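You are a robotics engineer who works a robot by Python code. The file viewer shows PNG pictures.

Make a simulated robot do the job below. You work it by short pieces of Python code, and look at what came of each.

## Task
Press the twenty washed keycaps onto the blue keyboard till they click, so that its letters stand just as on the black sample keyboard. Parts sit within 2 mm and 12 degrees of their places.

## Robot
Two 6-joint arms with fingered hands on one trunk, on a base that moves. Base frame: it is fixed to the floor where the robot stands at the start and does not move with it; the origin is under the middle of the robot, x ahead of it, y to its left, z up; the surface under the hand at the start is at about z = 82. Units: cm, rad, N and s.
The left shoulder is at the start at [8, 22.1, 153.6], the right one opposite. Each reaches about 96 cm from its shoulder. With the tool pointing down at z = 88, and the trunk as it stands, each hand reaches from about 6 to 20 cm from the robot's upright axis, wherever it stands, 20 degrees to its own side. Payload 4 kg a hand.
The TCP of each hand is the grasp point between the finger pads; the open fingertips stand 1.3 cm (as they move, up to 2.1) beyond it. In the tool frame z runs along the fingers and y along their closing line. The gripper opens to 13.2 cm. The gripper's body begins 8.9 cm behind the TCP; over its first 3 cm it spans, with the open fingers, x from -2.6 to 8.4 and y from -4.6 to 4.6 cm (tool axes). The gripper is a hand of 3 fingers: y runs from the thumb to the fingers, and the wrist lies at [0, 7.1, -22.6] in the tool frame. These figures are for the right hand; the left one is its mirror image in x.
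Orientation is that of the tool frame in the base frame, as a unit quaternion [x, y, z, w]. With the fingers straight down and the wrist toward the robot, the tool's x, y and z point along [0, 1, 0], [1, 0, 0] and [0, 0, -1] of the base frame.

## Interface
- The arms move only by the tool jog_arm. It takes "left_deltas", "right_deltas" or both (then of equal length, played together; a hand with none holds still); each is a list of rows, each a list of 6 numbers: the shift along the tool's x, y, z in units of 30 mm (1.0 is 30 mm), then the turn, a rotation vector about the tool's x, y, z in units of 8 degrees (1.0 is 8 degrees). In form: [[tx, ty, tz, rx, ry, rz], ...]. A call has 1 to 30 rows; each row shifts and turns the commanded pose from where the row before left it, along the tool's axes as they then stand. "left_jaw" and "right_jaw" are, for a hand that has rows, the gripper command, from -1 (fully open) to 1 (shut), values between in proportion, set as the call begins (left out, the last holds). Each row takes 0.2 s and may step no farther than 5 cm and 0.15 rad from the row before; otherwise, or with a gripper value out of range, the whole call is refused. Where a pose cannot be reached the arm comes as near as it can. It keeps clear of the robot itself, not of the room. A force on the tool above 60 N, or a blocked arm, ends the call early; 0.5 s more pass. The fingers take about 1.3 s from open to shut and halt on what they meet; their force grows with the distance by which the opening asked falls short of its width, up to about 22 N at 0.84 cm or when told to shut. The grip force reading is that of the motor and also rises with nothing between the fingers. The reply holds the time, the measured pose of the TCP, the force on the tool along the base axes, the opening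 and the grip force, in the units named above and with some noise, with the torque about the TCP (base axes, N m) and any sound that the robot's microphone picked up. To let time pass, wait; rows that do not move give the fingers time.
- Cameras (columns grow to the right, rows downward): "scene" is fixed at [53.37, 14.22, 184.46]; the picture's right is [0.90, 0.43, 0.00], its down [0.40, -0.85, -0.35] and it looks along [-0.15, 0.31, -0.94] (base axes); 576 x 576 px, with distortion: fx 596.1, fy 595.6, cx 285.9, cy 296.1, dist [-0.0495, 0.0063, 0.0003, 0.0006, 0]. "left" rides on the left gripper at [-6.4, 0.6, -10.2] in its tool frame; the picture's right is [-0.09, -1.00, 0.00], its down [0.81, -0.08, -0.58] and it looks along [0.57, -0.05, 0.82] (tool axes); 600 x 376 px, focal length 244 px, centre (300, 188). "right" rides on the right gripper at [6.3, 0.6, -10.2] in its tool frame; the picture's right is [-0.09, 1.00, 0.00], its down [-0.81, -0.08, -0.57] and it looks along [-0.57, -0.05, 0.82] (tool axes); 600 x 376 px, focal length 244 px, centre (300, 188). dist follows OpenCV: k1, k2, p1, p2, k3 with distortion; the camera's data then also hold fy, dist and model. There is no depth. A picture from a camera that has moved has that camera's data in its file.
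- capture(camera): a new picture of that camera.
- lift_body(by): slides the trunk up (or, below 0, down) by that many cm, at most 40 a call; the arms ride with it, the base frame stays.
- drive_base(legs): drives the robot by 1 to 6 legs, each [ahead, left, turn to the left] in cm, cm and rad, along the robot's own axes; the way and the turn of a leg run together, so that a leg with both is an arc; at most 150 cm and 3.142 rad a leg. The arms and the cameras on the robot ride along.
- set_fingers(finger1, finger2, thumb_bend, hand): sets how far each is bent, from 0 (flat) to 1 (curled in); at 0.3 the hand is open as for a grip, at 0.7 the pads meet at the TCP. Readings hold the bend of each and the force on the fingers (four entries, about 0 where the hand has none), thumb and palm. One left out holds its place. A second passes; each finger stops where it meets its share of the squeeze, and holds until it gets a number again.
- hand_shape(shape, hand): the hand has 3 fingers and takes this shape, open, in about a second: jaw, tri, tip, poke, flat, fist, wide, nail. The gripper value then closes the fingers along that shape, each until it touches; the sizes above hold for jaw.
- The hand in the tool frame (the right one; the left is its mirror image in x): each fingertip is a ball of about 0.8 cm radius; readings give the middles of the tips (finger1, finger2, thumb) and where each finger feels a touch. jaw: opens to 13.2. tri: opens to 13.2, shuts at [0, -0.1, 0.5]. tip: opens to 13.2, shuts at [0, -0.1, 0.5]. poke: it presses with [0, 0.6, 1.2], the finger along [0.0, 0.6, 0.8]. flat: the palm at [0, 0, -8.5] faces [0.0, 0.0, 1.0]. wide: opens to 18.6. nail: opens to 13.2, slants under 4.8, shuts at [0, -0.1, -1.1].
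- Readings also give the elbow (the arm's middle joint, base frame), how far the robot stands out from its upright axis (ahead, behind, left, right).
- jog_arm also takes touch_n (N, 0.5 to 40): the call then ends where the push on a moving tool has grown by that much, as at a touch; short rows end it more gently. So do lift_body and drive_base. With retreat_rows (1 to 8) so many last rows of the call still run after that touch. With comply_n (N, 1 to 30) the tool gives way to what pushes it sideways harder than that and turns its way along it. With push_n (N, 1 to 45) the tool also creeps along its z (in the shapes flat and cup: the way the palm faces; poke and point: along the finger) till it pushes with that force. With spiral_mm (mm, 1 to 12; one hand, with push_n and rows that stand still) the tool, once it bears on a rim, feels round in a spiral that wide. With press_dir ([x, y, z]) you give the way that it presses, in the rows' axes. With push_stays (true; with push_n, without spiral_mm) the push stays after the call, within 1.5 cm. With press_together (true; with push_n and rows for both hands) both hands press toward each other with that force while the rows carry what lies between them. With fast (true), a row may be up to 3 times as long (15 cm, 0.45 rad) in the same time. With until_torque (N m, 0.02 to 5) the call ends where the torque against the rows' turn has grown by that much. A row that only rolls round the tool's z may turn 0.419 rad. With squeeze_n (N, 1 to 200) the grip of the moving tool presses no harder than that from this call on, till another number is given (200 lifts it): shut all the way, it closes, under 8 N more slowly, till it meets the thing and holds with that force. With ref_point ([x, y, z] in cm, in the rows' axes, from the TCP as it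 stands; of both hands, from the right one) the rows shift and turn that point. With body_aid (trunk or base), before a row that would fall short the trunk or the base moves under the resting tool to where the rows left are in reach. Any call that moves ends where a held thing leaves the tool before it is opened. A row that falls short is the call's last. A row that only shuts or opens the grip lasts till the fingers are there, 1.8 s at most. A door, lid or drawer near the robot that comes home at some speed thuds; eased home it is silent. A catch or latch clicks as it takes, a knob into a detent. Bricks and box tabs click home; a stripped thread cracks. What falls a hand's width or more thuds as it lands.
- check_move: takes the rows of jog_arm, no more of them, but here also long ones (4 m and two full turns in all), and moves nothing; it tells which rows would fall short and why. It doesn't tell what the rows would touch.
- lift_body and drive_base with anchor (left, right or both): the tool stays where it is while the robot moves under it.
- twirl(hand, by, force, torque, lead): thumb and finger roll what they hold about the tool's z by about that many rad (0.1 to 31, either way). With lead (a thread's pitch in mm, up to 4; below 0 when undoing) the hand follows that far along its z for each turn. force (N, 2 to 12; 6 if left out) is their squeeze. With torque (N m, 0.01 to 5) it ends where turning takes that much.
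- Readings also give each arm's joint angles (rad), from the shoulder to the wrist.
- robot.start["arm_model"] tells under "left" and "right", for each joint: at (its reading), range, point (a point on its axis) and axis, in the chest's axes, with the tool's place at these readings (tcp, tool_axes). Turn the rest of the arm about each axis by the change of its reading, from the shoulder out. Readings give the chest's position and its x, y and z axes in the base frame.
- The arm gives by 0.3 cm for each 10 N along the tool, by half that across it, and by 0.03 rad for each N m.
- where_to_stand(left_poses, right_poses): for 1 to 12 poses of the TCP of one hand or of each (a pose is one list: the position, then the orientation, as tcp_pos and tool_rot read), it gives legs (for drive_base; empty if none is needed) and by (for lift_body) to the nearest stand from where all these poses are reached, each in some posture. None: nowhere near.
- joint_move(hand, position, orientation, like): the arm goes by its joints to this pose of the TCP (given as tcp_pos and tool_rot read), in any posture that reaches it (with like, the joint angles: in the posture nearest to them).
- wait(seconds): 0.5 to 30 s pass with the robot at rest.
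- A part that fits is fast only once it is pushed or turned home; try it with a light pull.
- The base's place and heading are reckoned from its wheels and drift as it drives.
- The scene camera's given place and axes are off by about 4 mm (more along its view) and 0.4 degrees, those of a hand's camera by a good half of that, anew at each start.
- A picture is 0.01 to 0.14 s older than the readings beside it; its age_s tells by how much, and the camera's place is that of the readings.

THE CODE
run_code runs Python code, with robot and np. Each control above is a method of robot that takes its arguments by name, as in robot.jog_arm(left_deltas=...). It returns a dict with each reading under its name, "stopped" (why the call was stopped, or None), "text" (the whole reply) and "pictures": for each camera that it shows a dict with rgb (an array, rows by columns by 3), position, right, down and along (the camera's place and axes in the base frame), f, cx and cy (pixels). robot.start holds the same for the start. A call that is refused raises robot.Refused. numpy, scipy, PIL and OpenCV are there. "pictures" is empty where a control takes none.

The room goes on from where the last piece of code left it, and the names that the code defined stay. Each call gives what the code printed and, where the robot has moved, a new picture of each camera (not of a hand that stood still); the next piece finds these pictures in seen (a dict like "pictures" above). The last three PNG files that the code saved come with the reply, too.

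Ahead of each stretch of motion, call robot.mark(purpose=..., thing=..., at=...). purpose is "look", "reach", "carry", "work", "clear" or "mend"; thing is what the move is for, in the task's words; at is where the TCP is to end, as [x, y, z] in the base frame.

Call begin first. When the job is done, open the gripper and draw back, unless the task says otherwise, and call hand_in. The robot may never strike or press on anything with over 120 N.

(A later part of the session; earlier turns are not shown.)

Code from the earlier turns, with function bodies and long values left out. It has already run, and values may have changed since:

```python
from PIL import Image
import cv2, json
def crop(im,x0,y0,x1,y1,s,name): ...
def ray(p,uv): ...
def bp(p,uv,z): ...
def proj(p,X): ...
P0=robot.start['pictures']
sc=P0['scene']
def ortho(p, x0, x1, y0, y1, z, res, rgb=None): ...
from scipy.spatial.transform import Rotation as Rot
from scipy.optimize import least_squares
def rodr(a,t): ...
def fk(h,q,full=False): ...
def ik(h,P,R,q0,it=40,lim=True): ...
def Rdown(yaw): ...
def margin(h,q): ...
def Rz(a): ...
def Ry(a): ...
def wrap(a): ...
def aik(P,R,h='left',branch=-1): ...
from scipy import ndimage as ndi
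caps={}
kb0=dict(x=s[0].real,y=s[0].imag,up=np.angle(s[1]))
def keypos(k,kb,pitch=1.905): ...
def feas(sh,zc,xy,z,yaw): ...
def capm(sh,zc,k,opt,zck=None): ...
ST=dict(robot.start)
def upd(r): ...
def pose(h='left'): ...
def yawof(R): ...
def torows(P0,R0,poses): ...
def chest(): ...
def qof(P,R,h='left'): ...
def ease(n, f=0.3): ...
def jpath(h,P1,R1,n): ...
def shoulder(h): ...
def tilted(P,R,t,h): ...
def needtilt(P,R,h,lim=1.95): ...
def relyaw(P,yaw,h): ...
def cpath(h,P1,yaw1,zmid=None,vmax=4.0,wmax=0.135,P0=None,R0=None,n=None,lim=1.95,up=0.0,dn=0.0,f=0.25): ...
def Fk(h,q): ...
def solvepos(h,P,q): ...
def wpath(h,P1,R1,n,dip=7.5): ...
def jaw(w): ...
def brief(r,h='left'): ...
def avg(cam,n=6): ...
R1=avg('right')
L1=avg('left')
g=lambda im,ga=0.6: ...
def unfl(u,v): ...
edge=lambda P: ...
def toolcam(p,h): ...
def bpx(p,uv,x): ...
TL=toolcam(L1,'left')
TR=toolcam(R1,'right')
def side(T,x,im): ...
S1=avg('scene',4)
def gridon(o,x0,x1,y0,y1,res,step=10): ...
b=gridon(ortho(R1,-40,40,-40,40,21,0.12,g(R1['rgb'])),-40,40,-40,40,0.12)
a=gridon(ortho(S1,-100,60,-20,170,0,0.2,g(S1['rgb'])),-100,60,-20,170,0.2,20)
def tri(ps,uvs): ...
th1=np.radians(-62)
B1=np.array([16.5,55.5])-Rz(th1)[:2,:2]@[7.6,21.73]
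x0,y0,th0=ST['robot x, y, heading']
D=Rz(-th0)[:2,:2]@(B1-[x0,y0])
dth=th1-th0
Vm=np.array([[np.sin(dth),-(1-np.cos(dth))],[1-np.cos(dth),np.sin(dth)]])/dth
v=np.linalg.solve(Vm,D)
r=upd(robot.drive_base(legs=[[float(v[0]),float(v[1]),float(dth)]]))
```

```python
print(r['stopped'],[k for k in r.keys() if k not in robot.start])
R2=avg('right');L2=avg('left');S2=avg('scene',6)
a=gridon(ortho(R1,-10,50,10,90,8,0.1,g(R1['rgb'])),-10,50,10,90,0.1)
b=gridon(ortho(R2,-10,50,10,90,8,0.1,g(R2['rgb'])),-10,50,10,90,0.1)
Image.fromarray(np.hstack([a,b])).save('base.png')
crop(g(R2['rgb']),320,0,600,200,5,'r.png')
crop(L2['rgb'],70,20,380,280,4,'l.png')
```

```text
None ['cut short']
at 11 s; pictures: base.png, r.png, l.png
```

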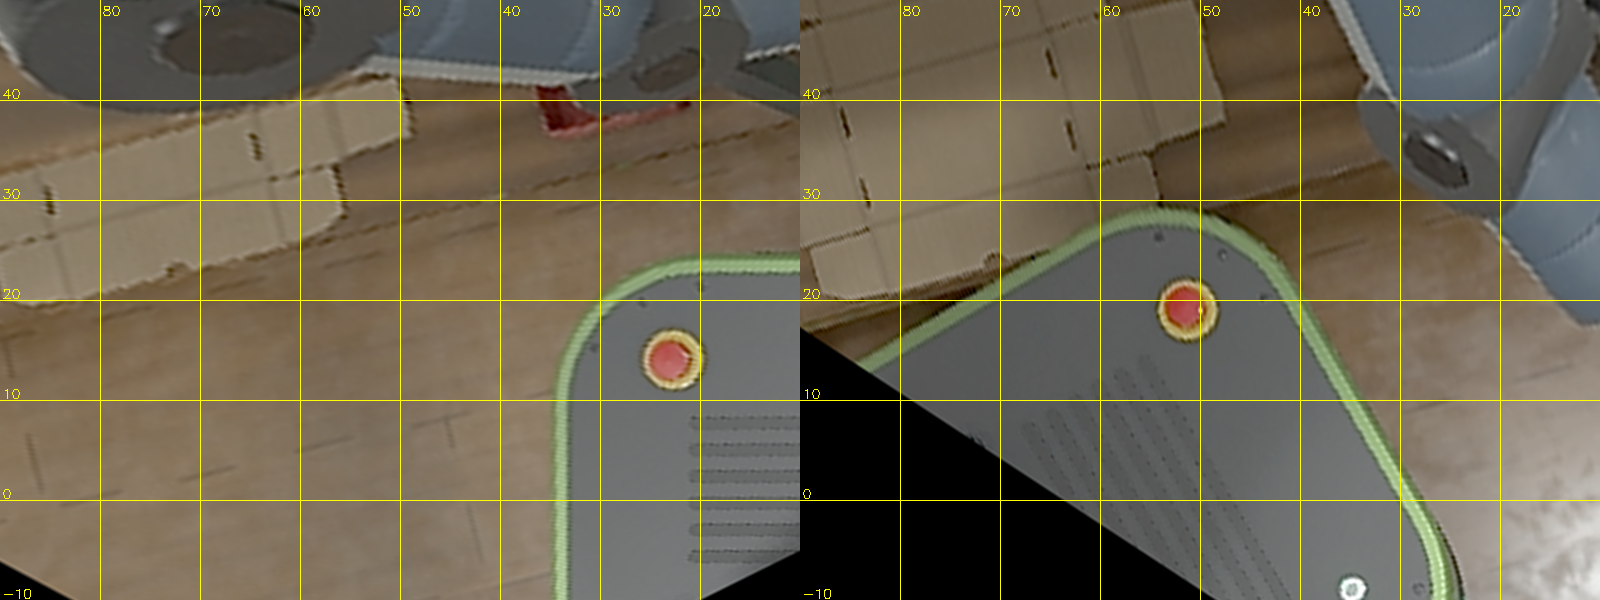

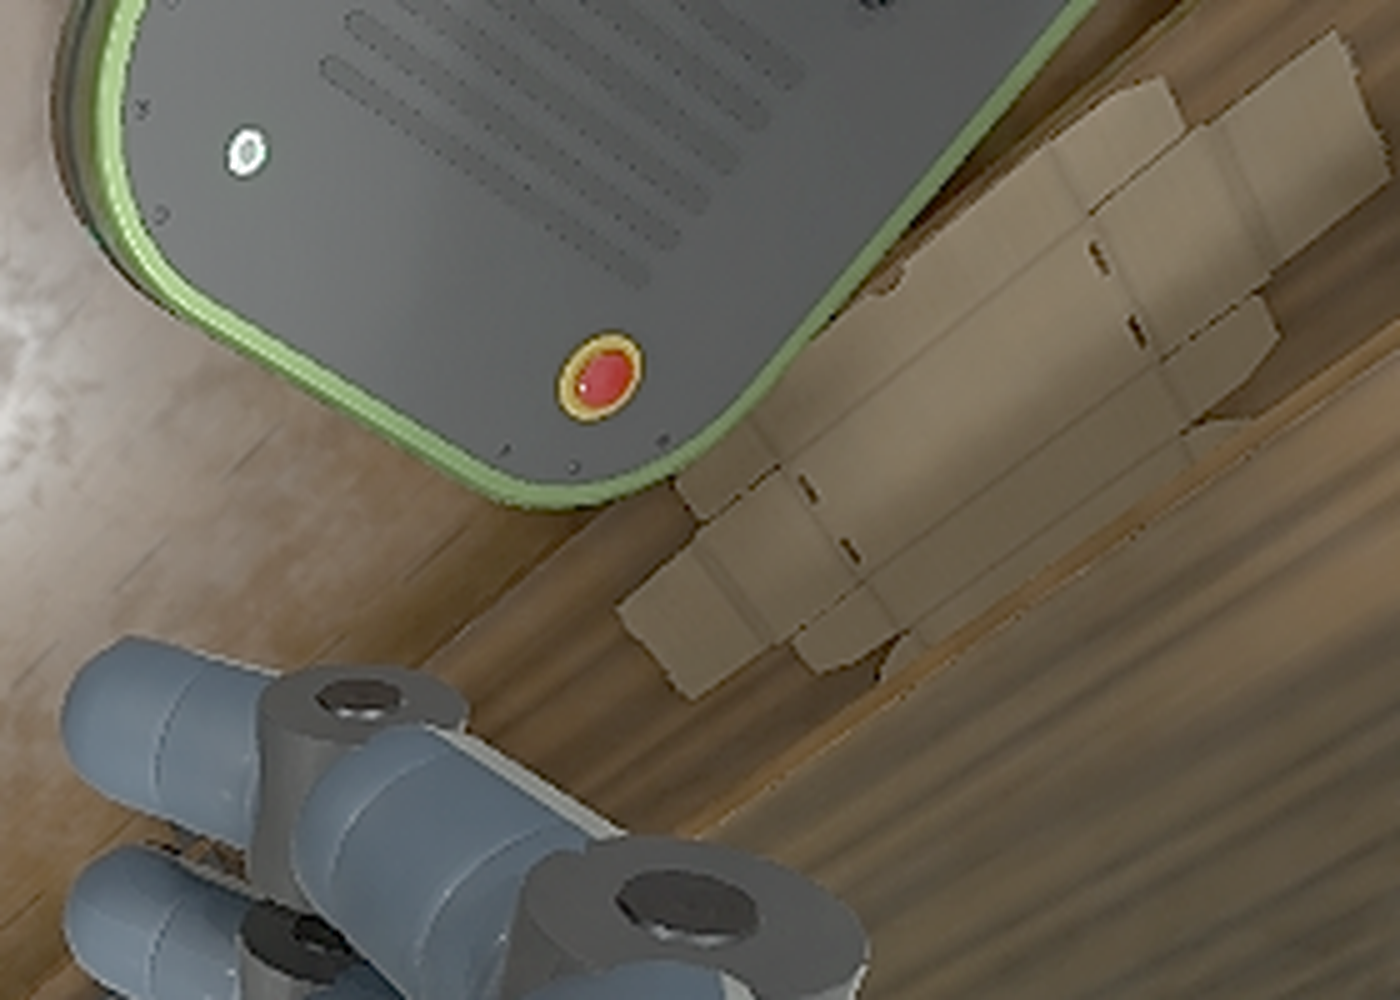

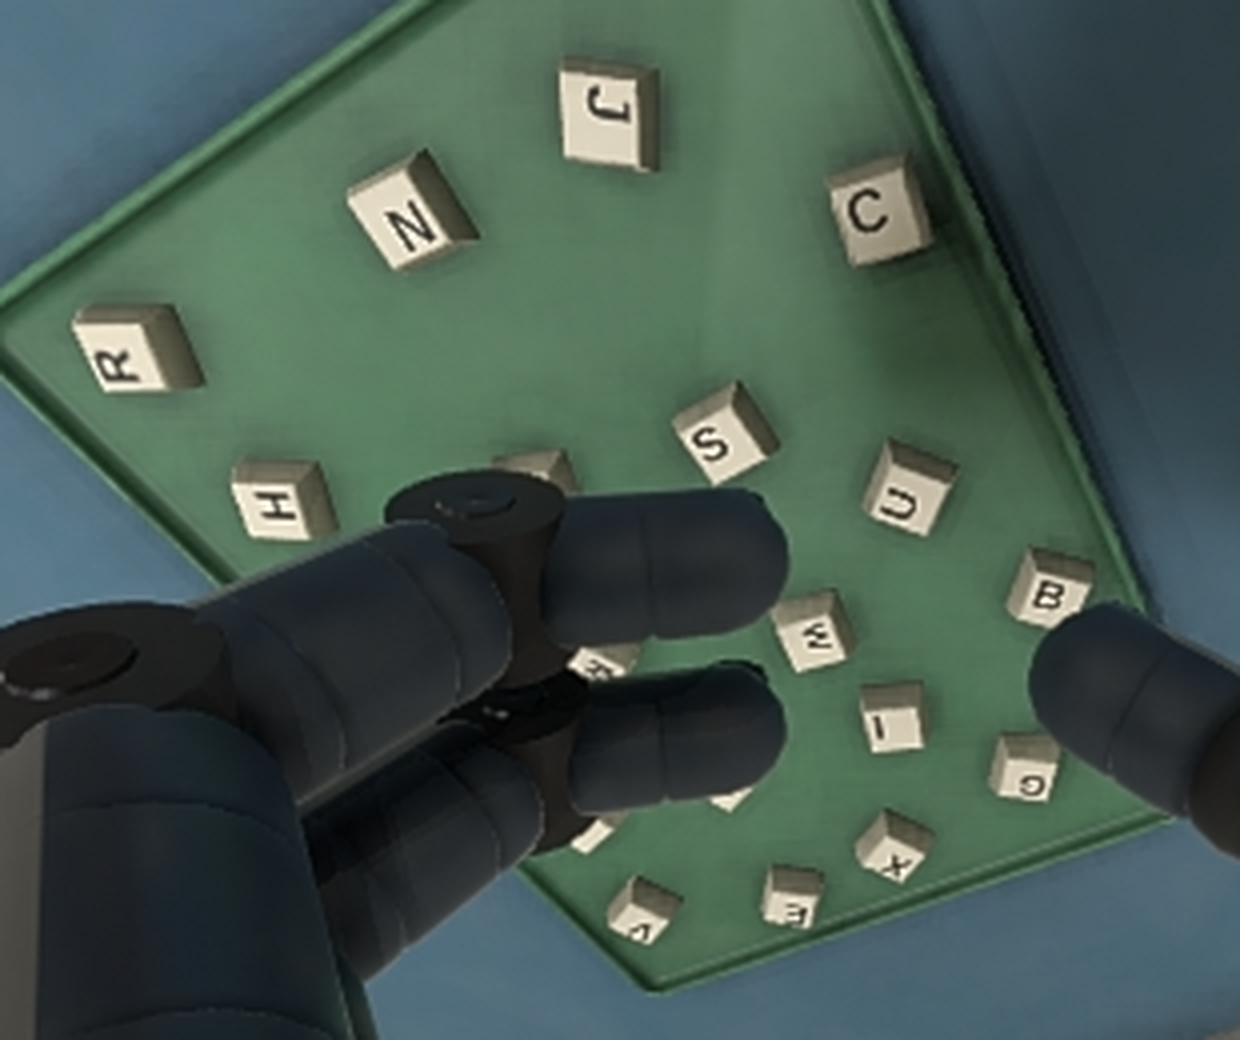

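```python
CA,CB,CH=0.71,0.9,0.9
SG=np.array([[1,1],[-1,1],[-1,-1],[1,-1]],float)
def capverts(P,R,dim=None):
    a,b,H=dim if dim is not None else (CA,CB,CH)
    T=np.c_[SG*a,np.zeros(4)];B=np.c_[SG*b,np.full(4,-H)]
    return P+np.vstack([T,B])@R.T      # P = middle of the top face
def capedges(P,R,cam,dim=None,toponly=False):
    V=capverts(P,R,dim);vis=[]
    for i in range(4):
        j=(i+1)%4;n=np.cross(V[4+i]-V[i],V[j]-V[i]);n/=np.linalg.norm(n);d=cam['position']-V[i];vis.append(n@d/np.linalg.norm(d))
    E=[]
    for i in range(4):
        j=(i+1)%4
        if vis[i]>0.12 or vis[i]<0.0: E.append((i,j,'t'))
        if toponly: continue
        if vis[i]>0.15: E.append((4+i,4+j,'b'))
        if max(vis[i],vis[i-1])>0.2 and min(vis[i],vis[i-1])<0: E.append((i,4+i,'b'))
    return E
def feats(cam):
    if 'ft' not in cam:
        f=cam.get('f32',cam['rgb'].astype(np.float32))
        cam['ft']={'t':f[...,0].copy(),'b':ndi.gaussian_filter((f[...,0]-f[...,1])/(f.sum(2)+30)*600,0.4)}
        cam['fing']=ndi.binary_dilation(ndi.binary_opening((f[...,0]<75)&(f[...,1]-f[...,0]<20)&(f[...,2]>f[...,0]-2),iterations=2),iterations=2)
    return cam['ft']
def findedge(cam,V,E,rng=3.0,mask=None,thr=12,step=1.5):
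    ft=feats(cam);uv=proj(cam,V);cen={'t':uv[:4].mean(0),'b':uv.mean(0)};out=[]
    ss=np.arange(-rng,rng+0.01,0.25)
    for i,j,kind in E:
        d=uv[j]-uv[i];Ln=np.linalg.norm(d)
        if Ln<5: continue
        n=np.array([d[1],-d[0]])/Ln
        if n@((uv[i]+uv[j])/2-cen[kind])<0:n=-n
        for t in np.linspace(0.15,0.85,max(2,int(Ln*0.7/step))):
            p=(V[i]*(1-t)+V[j]*t);p=proj(cam,p)[0]
            if not(4<p[0]<cam['rgb'].shape[1]-5 and 4<p[1]<cam['rgb'].shape[0]-5):continue
            if mask is not None and mask[int(round(p[1])),int(round(p[0]))]:continue
            q=p+ss[:,None]*n
            s=lambda o:ndi.map_coordinates(ft[kind],(q+o*n).T[::-1],order=1)
            gr=s(-0.7)-s(0.7);k=np.argmax(gr)
            if gr[k]<thr or k==0 or k==len(ss)-1:continue
            w=np.clip(gr-0.5*gr[k],0,None)*(np.abs(ss-ss[k])<=1.5)
            out.append((i,j,t,n,p+n*(w@ss)/w.sum(),kind))
    return out
def edgeres(cam,V,M):
    X=np.array([V[i]*(1-t)+V[j]*t for i,j,t,*_ in M]);uv=proj(cam,X)
    return ((uv-np.array([m[4] for m in M]))*np.array([m[3] for m in M])).sum(1)
def drawcaps(cam,Vs,box,s=5,name=None,M=None,ga=0.8):
    x0,y0,x1,y1=box
    im=np.array(Image.fromarray(g(cam['rgb'],ga)[y0:y1,x0:x1]).resize(((x1-x0)*s,(y1-y0)*s),Image.BICUBIC))
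    T=lambda uv:tuple(int(round(c*16)) for c in ((uv-[x0,y0]+0.5)*s-0.5))
    for V in Vs:
        uv=proj(cam,V)
        for i in range(4):
            cv2.line(im,T(uv[i]),T(uv[(i+1)%4]),(255,0,0),1,cv2.LINE_AA,4)
            if len(V)>4:
                cv2.line(im,T(uv[4+i]),T(uv[4+(i+1)%4]),(0,120,255),1,cv2.LINE_AA,4);cv2.line(im,T(uv[i]),T(uv[4+i]),(0,120,255),1,cv2.LINE_AA,4)
    for m in (M or []): cv2.circle(im,T(m[4]),24,(255,255,0),-1,cv2.LINE_AA,4)
    if name: Image.fromarray(im).save(name)
    return im
ZT=83.1
a=drawcaps(L1,[capverts(np.array([c['x'],c['y'],ZT]),Rz(c['up'])) for c in caps.values()],(0,0,280,200),3)
b=drawcaps(L2,[capverts(np.array([c['x'],c['y'],ZT]),Rz(c['up'])) for c in caps.values()],(80,20,360,270),3)
Image.fromarray(np.vstack([a,b])).save('l.png')
```

```text
at 11 s; pictures: l.png
```

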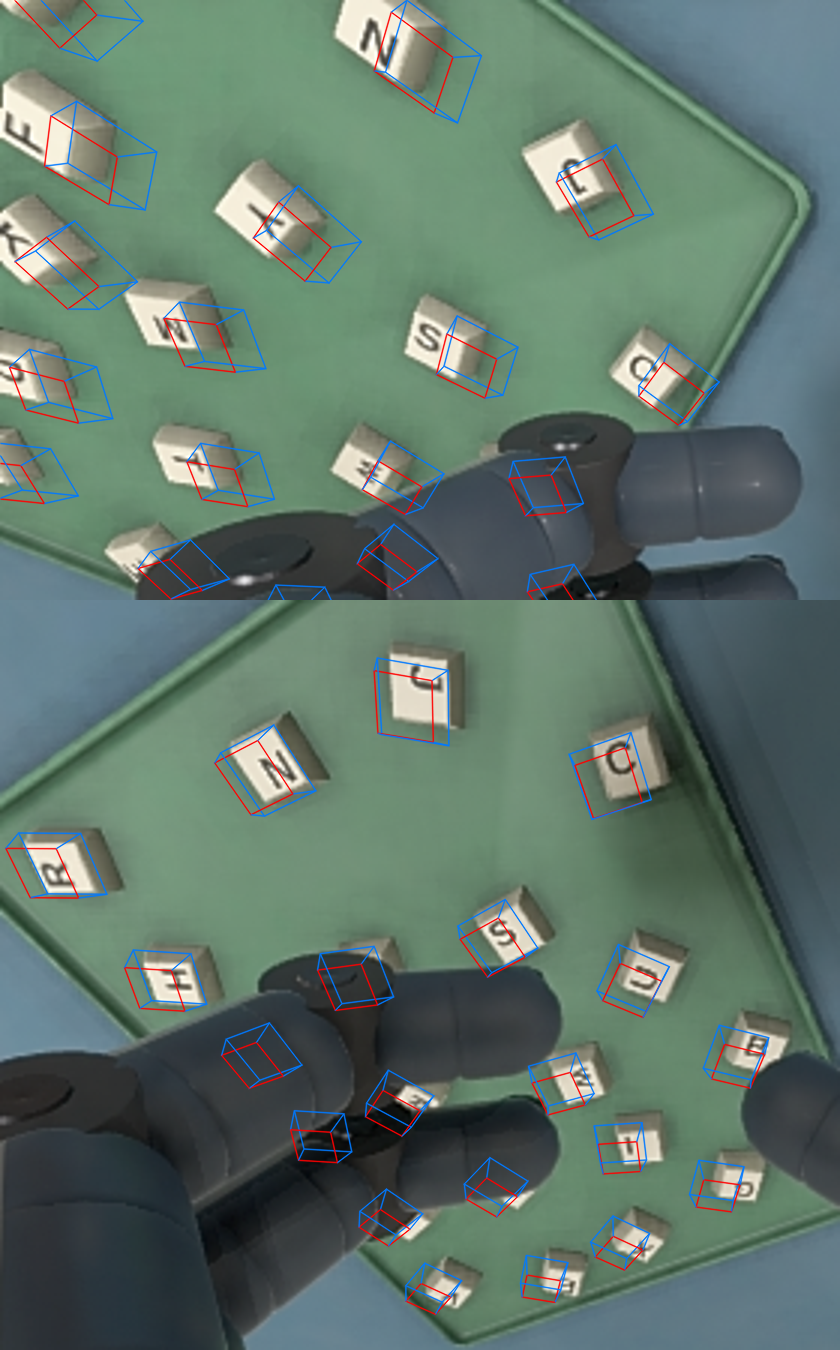

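```python
o2={'J':(601,118),'N':(397,220),'C':(873,217),'R':(117,353),'H':(272,505),'S':(715,440),'U':(905,498),'B':(1046,597),'W':(810,638),'I':(893,727),'G':(1023,775),'X':(893,858),'E':(790,905),'V':(638,920)}
o2={k:np.array([70+u/4-0.5,20+v/4-0.5]) for k,(u,v) in o2.items()}
o1={'J':(932,290),'Y':(428,362),'S':(730,577),'C':(1068,632),'M':(272,537),'T':(307,770),'W':(600,785)}
o1={k:np.array([u/5-0.5,v/5-0.5]) for k,(u,v) in o1.items()}
C0=np.array([53,30.])
def reg(p,xy): return (Rz(p[2])[:2,:2]@(np.array(xy)-C0))+C0+p[:2]
regs=[]
for cam,ob in((L1,o1),(L2,o2)):
    f=lambda p:np.concatenate([proj(cam,np.r_[reg(p,[caps[k]['x'],caps[k]['y']]),p[3]])[0]-uv for k,uv in ob.items()])
    s=least_squares(f,[0,0,0,83]);print(s.x,np.abs(s.fun).max());regs.append(s.x)
def fitcap(cam,p0,dim=None,freez=False,mask=None,it=(3,2,1.5),toponly=False,ret=False):
    p=np.array(p0,float)
    for rg in it:
        P,R=p[:3],Rz(p[3]);M=findedge(cam,capverts(P,R,dim),capedges(P,R,cam,dim,toponly),rg,mask)
        if len(M)<8: return None
        def f(x):
            q=p.copy();q[[0,1,3]]=x[:3]
            if freez:q[2]=x[3]
            return np.r_[edgeres(cam,capverts(q[:3],Rz(q[3]),dim),M),0.3*(q-p0)]
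        s=least_squares(f,p[[0,1,3,2]][:4 if freez else 3],loss='soft_l1',f_scale=0.3)
        p[[0,1,3]]=s.x[:3]
        if freez:p[2]=s.x[3]
    return (p,M,np.median(np.abs(s.fun)))
for cam,ks,rg in((L1,'JYSCMT',regs[0]),(L2,'JNCRHSUIXEV',regs[1])):
    feats(cam);dim=np.array([0.71,0.9,0.9]);z=rg[3]
    ps={k:np.r_[reg(rg,[caps[k]['x'],caps[k]['y']]),z,caps[k]['up']+rg[2]] for k in ks}
    for it in range(4):
        Ms={}
        for k in ks: ps[k],Ms[k],e=fitcap(cam,ps[k],dim,mask=cam['fing'],it=(3,2) if it<2 else (2,))
        def f(x): return np.concatenate([edgeres(cam,capverts(np.r_[x[3+3*i:5+3*i],z],Rz(x[5+3*i]),x[:3]),Ms[k]) for i,k in enumerate(ks)])
        s=least_squares(f,np.r_[dim,np.concatenate([ps[k][[0,1,3]] for k in ks])],loss='soft_l1',f_scale=0.3);dim=s.x[:3]
        for i,k in enumerate(ks):ps[k][[0,1,3]]=s.x[3+3*i:6+3*i]
    print(dim,np.median(np.abs(s.fun)))
    cam['ps']=ps;cam['dim']=dim;cam['Ms']=Ms
a=drawcaps(L1,[capverts(p[:3],Rz(p[3]),L1['dim']) for p in L1['ps'].values()],(30,30,250,175),6,'l1.png',sum(L1['Ms'].values(),[]))
b=drawcaps(L2,[capverts(p[:3],Rz(p[3]),L2['dim']) for p in L2['ps'].values()],(80,20,320,170),6,'l.png',sum(L2['Ms'].values(),[]))
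for k,p in L2['ps'].items(): print(k,p[:2],p[:2]-reg(regs[1],[caps[k]['x'],caps[k]['y']]),np.degrees(p[3]-caps[k]['up']-regs[1][2]))
```

```text
[ 0.124 -1.052 -0.01  82.91 ] 1.3507055402746175
[-0.214  0.718  0.021 82.943] 0.9723386138326191
[0.726 0.938 0.908] 0.0919598297802951
[0.717 0.912 0.867] 0.11004249303675497
J [42.508 34.165] [0.065 0.012] -0.08546089765700284
N [42.837 29.431] [ 0.036 -0.045] -2.061419532706239
C [45.761 38.64 ] [0.078 0.076] -1.821473248228923
R [43.333 22.069] [ 0.083 -0.063] -0.9582222896768916
H [47.364 22.73 ] [ 0.076 -0.051] -0.080686528406363
S [49.194 33.637] [0.092 0.025] -0.8368735000724581
U [51.802 37.278] [0.1   0.029] 1.948740092362197
I [58.222 34.727] [0.17  0.028] 1.3093617797628867
X [63.007 33.066] [0.201 0.001] -0.8399463529440705
E [64.044 29.118] [ 0.169 -0.078] 2.382641726554137
V [63.232 24.261] [ 0.166 -0.027] -1.7454282784981996
at 11 s; pictures: l1.png, l.png
```

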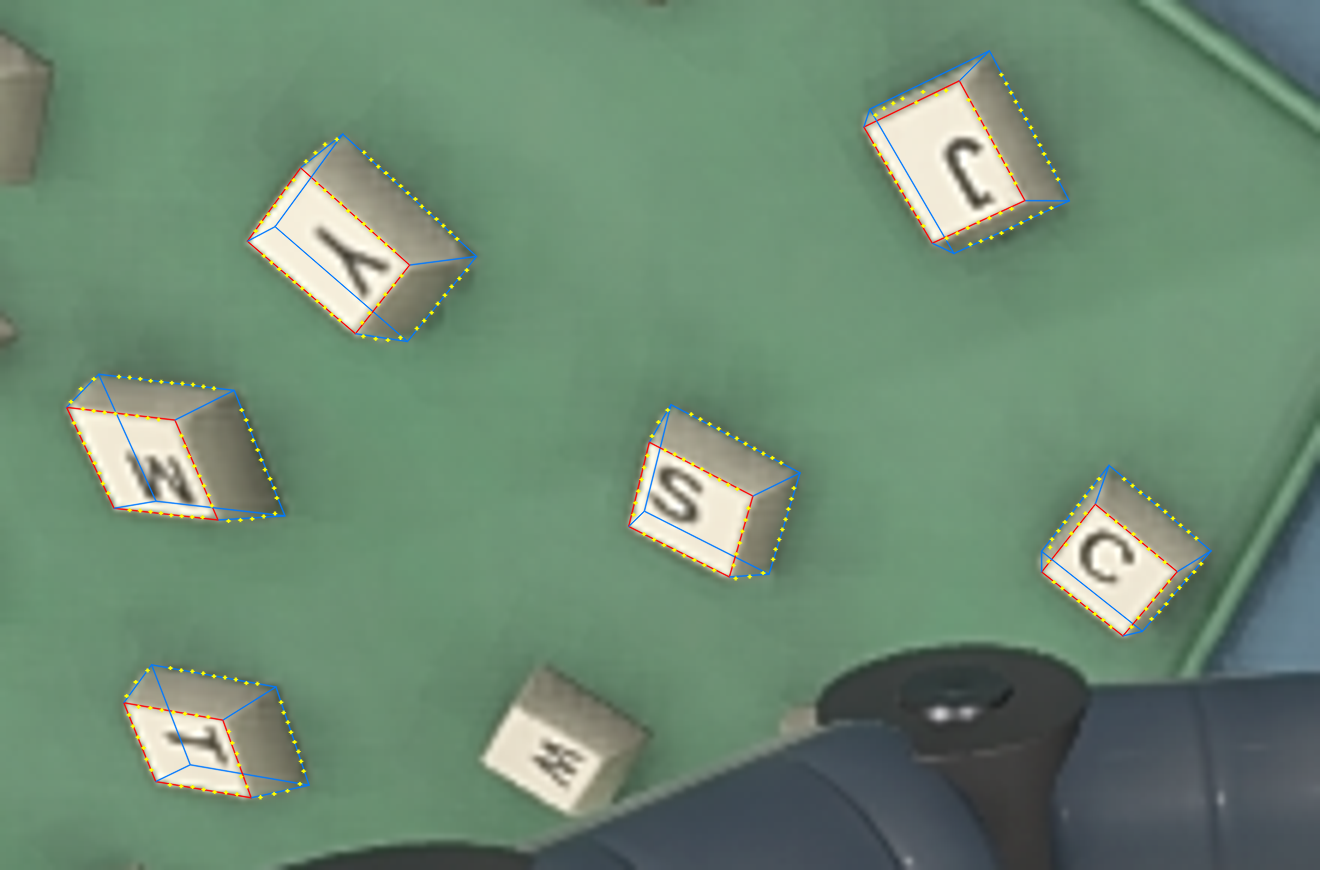

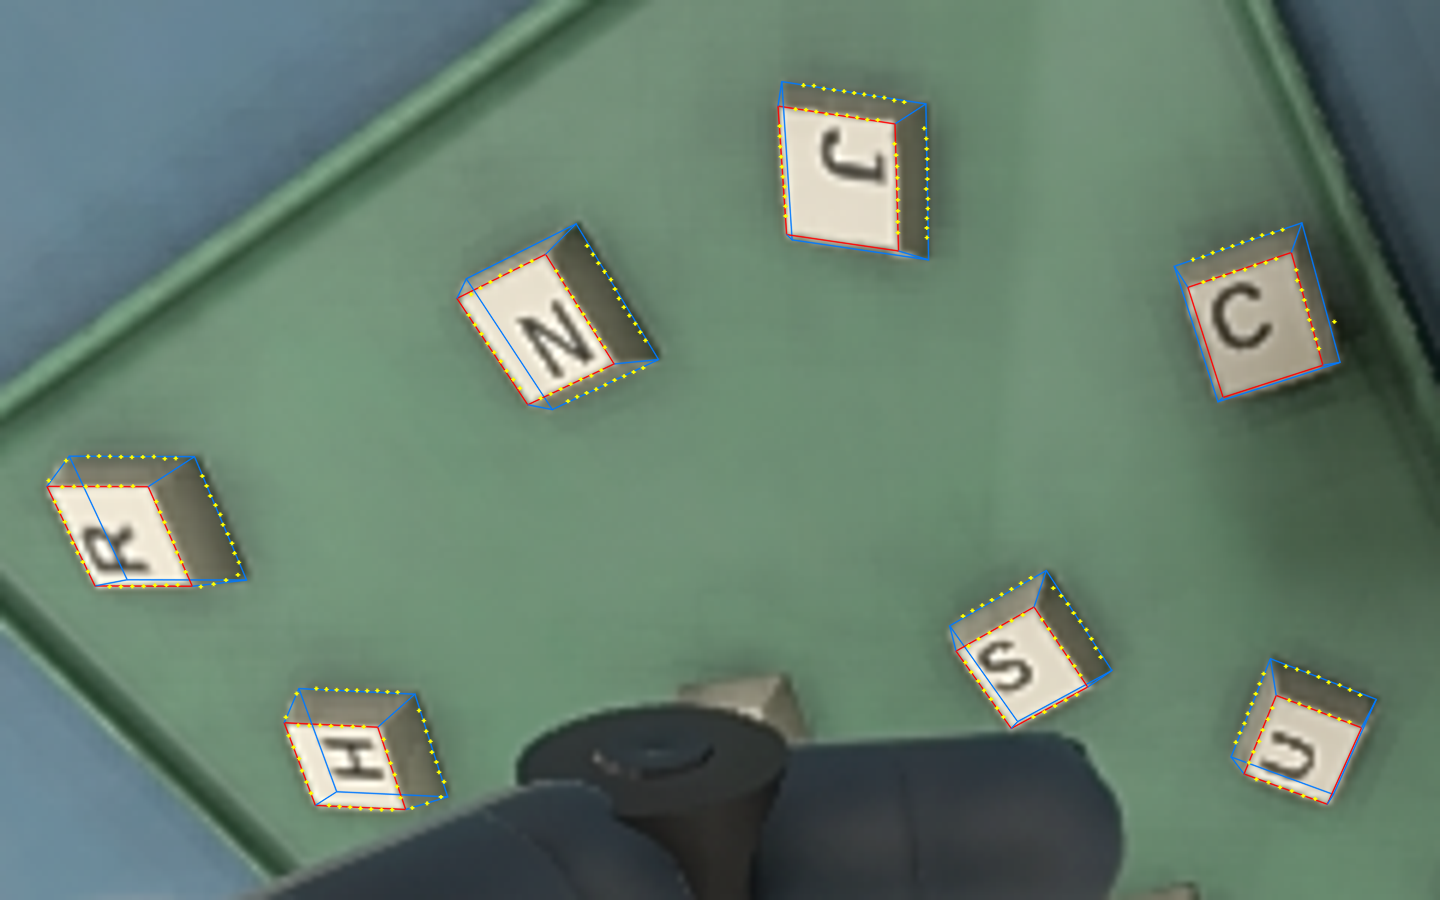

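```python
CA,CB,CH=0.712,0.908,0.88
def unit(v): v=np.array(v,float);return v/np.linalg.norm(v,axis=-1,keepdims=True)
def ballpts(cam,c,a0,a1,r=0.8,rng=6):
    # silhouette points of a ball near c (cam's frame), picture angles a0..a1 (deg; 0 = right, 90 = down)
    lum=cam['f32'].mean(2);d=unit(c-cam['position']);al=np.arcsin(r/np.linalg.norm(c-cam['position']))
    e1=unit(cam['right']-d*(cam['right']@d));e2=np.cross(d,e1);e2*=np.sign(e2@cam['down']);c0=proj(cam,c)[0];out=[];ss=np.arange(-rng,rng,0.2)
    for a in np.radians(np.arange(a0,a1,4)):
        p=proj(cam,cam['position']+10*(d*np.cos(al)+np.sin(al)*(e1*np.cos(a)+e2*np.sin(a))))[0];n=unit(p-c0);q=p+ss[:,None]*n
        s=lambda o:ndi.map_coordinates(lum,(q+o*n).T[::-1],order=1)
        gr=s(0.7)-s(-0.7);k=np.argmax(gr)
        if gr[k]<6:continue
        w=np.clip(gr-0.5*gr[k],0,None)*(np.abs(ss-ss[k])<=1.5);out.append(p+n*(w@ss)/w.sum())
    return np.array(out)
TL['f32']=L1['f32'];tips=np.array(ST['left_fingertips'])
BP=[ballpts(TL,tips[0],-30,90),ballpts(TL,tips[1],-25,90),ballpts(TL,tips[2],125,275)]
for c,pts in zip(tips,BP):
    D_=unit(ray(TL,pts))
    f=lambda x:(np.arccos(D_@unit(c+np.r_[x[0],x[1],0]-TL['position']))-np.arcsin(x[2]/np.linalg.norm(c-TL['position'])))*244
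    s=least_squares(f,[0,0,0.8],loss='soft_l1',f_scale=0.3);print(c,s.x,np.median(np.abs(s.fun)))
def f(x): return np.concatenate([(np.arccos(unit(ray(TL,pts))@unit(c-TL['position']-x[:3]))-np.arcsin(x[3]/np.linalg.norm(c-TL['position']-x[:3])))*244 for c,pts in zip(tips,BP)])
s=least_squares(f,[0,0,0,0.8],loss='soft_l1',f_scale=0.3);print(s.x,TL['position']+s.x[:3],np.median(np.abs(s.fun)))
drawcaps(L1,[],(215,130,385,240),7,'l.png',[(0,0,0,0,p) for b in BP for p in b]);
T2=toolcam(L2,'left');print(T2['position'],T2['right'],T2['down'],T2['along'])
```

```text
[-1.24  2.2  -1.11] [-0.155 -0.002  0.787] 0.10936678500359684
[ 1.2   2.2  -1.14] [-0.446  0.074  0.889] 0.06291658791411414
[-0.04 -2.28 -1.15] [-0.193  0.12   0.854] 0.1743575520575894
[-0.185 -0.078 -0.602  0.799] [ -6.583   0.421 -10.72 ] 0.3085709500704289
[ -6.554   0.758 -10.014] [-0.094 -0.996 -0.002] [ 0.815 -0.075 -0.574] [ 0.571 -0.056  0.819]
at 11 s; pictures: l.png
```

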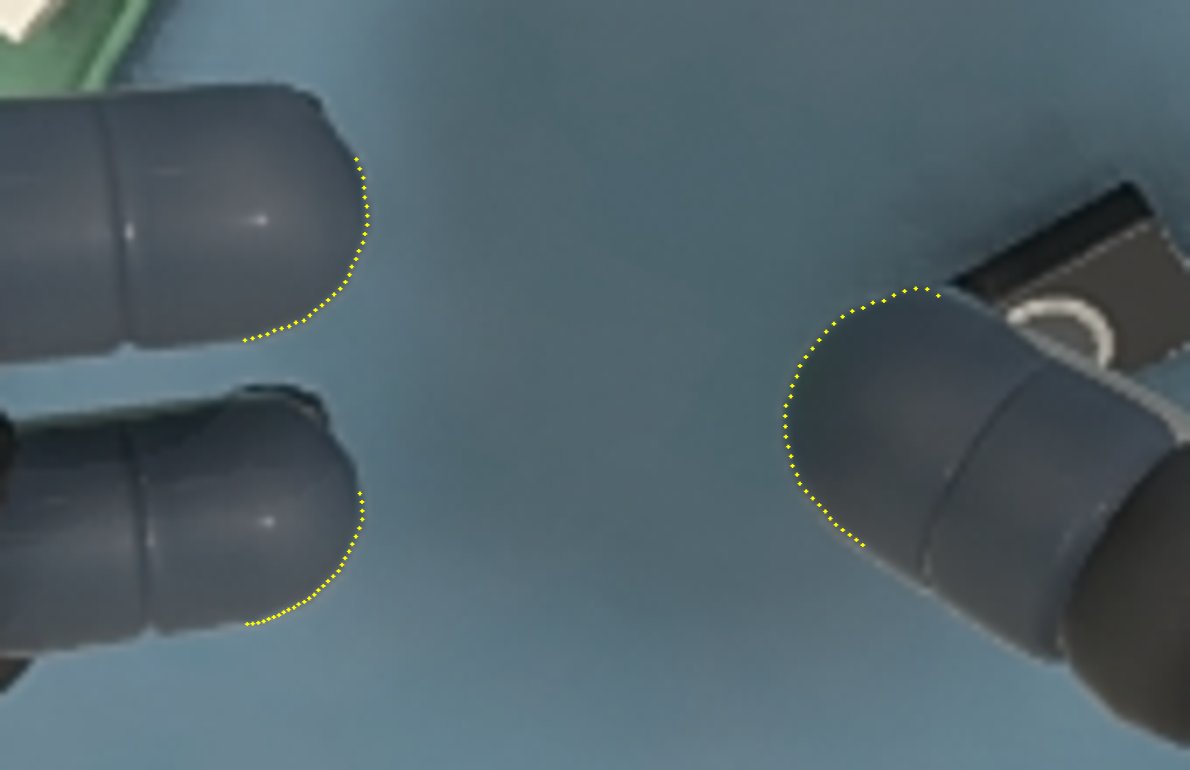

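```python
caps_scene={k:dict(c) for k,c in caps.items()}
for k,c in caps.items():
    if k in L2['ps']: p=L2['ps'][k];c.update(x=p[0],y=p[1],up=p[3])
    else:
        xy=reg(regs[1],[c['x'],c['y']]);c.update(x=xy[0]+0.12+0.005*(xy[0]-53),y=xy[1],up=c['up']+regs[1][2])
xy=reg(regs[1],[kb0['x'],kb0['y']]);kb=dict(x=xy[0],y=xy[1],up=kb0['up']+regs[1][2]);print(kb,caps['G'])
HIST=[]
def note(r,tag):
    upd(r);p=r['pictures'].get('left') if r.get('pictures') else None
    HIST.append(dict(tag=tag,r={k:v for k,v in r.items() if k!='pictures'},pic=p));return r
def run(poses,tag,start=None,**kw):
    rows=torows(*(start or pose()),poses)
    r=note(robot.jog_arm(left_deltas=rows,**kw),tag);brief(r)
    ex=[l for l in r['text'].split('\n') if not l.startswith(('left_','right_','clock','trunk','robot x','stands','chest','left joints','right joints'))]
    if ex:print('   ',ex)
    return r
c=caps['G'];tgt=[c['x'],c['y'],85.9]
robot.mark(purpose='reach',thing='keycap G',at=tgt)
r=upd(robot.hand_shape(shape='tip',hand='left'))
ps,tm=cpath('left',tgt,c['up']-np.pi/2,vmax=2.5);print(len(ps),tm,qof(*ps[-1]))
r=run(ps,'hoverG',left_jaw=jaw(1.9));print(r['left_fingertips'],r['left_bend'],r['chest position'],list(r['pictures']))
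```

```text
{'x': np.float64(58.84443377846475), 'y': np.float64(67.25918474456866), 'up': np.float64(0.44671945246425576)} {'x': np.float64(61.09277209887481), 'y': np.float64(37.72318194207016), 'up': np.float64(-0.4748823083285711)}
9 0.0 [ 0.51   0.371  0.     0.967 -0.708 -1.429 -1.377]
t 15.0 stop None pos [61.08, 37.76, 85.95] yaw -117.1 F [-0.2, 0.4, 0.0] open 1.89 grip 0.1 ff [0.0, 0.1, 0.0, 0.1, 0.0, 0.0]
[[-1.23, 1.83, 0.51], [1.13, 1.8, 0.53], [0.01, -1.8, 0.41]] [0.64, 0.64, 0.65] [-7.43, 51.88, 153.56] []
at 15 s; pictures: scene, left
```

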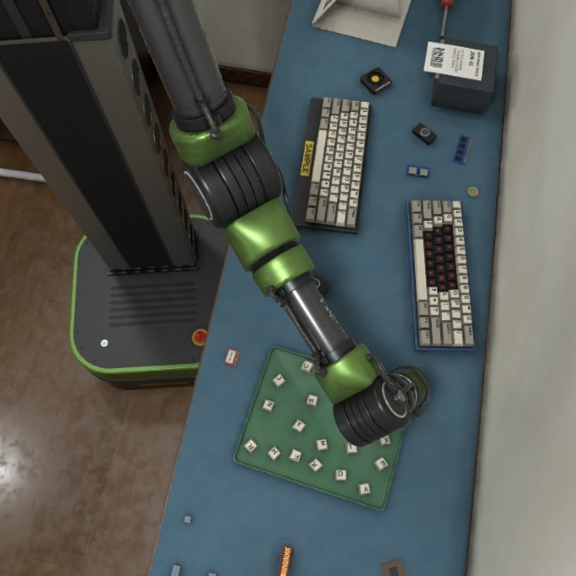

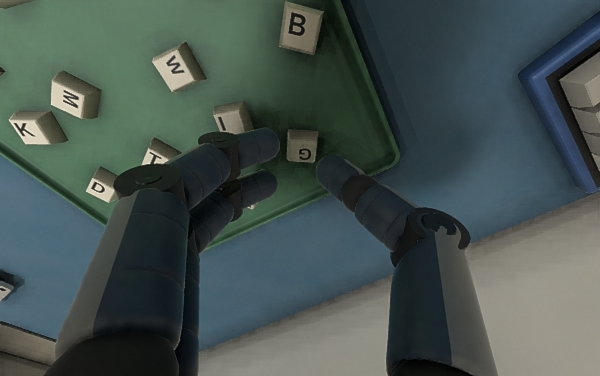

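```python
VIEWS=[]
def look(tag,n=4):
    p=avg('left',n);p['tag']=tag;p['tcp']=pose();p['tips']=np.array(ST['left_fingertips']);p['q']=np.array(ST['left_joint angles']);VIEWS.append(p);return p
def segdist(O,D,a,b):
    # distance from rays (O,D unit) to the segment a-b
    best=np.full(len(D),1e9)
    for t in np.linspace(0,1,9):
        v=a+(b-a)*t-O;best=np.minimum(best,np.sqrt(np.maximum(v@v-(D@v)**2,0)))
    return best
MP=np.array([-6.47,0.6,-10.12]);MR=np.array([TL['right'],TL['down'],TL['along']]).T
MR=Rot.from_matrix(MR).as_matrix()
_uv=np.stack(np.meshgrid(np.arange(600),np.arange(376)),-1).reshape(-1,2)
_D=unit(np.c_[(_uv-[300,188])/243.7,np.ones(len(_uv))])@MR.T
def fingermask(tips,pad=0.1,MPx=None):
    O=MP+np.array([0.15,0,-0.1]) if MPx is None else MPx
    m=np.zeros(len(_D),bool)
    for t,sg in zip(tips,(1,1,-1)):
        j=t+np.array([0,sg*1.35,-1.55]);k=np.array([t[0],sg*(abs(t[1])*0.45+3.3),-4.7]);b=np.array([t[0],sg*3.0,-9.0])
        m|=segdist(O,_D,t,j)<0.8+pad;m|=segdist(O,_D,j,k)<1.15+pad;m|=segdist(O,_D,k,b)<1.45+pad
    return m.reshape(376,600)
V=look('hoverG');T=toolcam(V,'left');print(T['position'])
V['mask']=fingermask(V['tips'])
fits={}
for k,c in caps.items():
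    p0=np.array([c['x'],c['y'],83.0,c['up']]);uv=proj(V,p0[:3])[0]
    if not(15<uv[0]<585 and 15<uv[1]<360) or V['mask'][int(uv[1]),int(uv[0])]:continue
    o=fitcap(V,p0,freez=True,mask=V['mask'],it=(5,3,2,1.5))
    if o: fits[k]=o;print(k,o[0],o[0]-p0,len(o[1]),round(o[2],2))
V2=dict(V);V2['rgb']=(V['rgb']*(1+0.5*V['mask'][...,None])).clip(0,255).astype(np.uint8)
drawcaps(V2,[capverts(o[0][:3],Rz(o[0][3])) for o in fits.values()],(0,0,400,260),3,'l1.png',sum([o[1] for o in fits.values()],[]))
T['f32']=V['f32'];tips=V['tips']
BP=[ballpts(T,tips[0],-60,80),ballpts(T,tips[1],-50,80),ballpts(T,tips[2],135,285)]
for c,pts in zip(tips,BP):
    D_=unit(ray(T,pts))
    f=lambda x:(np.arccos(D_@unit(c+np.r_[x[0],x[1],0]-MP))-np.arcsin(x[2]/np.linalg.norm(c-MP)))*244
    s=least_squares(f,[0,0,0.8],loss='soft_l1',f_scale=0.3);print(c,s.x,np.median(np.abs(s.fun)))
drawcaps(V,[],(215,105,385,225),7,'l.png',[(0,0,0,0,p) for b in BP for p in b],ga=0.55);
```

```text
[ -6.245   0.614 -10.102]
G [61.038 37.862 83.595 -0.442] [-0.055  0.139  0.595  0.033] 48 0.11
I [58.311 34.809 83.35   2.964] [0.09  0.082 0.35  0.009] 59 0.2
T [58.812 29.066 82.829  2.123] [ 0.176 -0.267 -0.171  0.   ] 39 0.11
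D [59.007 24.685 83.262  2.048] [0.127 0.113 0.262 0.041] 40 0.07
B [55.632 39.986 84.393  2.556] [ 0.063  0.168  1.393 -0.019] 60 0.19
W [54.988 33.511 82.988  1.556] [ 0.137 -0.072 -0.012 -0.03 ] 88 0.08
M [54.073 27.59  83.149  0.631] [ 0.149 -0.034  0.149  0.009] 96 0.14
K [54.57  24.216 83.22   2.751] [ 0.155  0.059  0.22  -0.018] 94 0.15
[-1.23  1.83  0.51] [-0.248 -0.497  0.589] 1.2277170201822172
[1.13 1.8  0.53] [-0.229  0.075  0.746] 0.062410195113820816
[ 0.01 -1.8   0.41] [-0.262  0.143  0.842] 0.07029076809906609
at 15 s; pictures: l1.png, l.png
```

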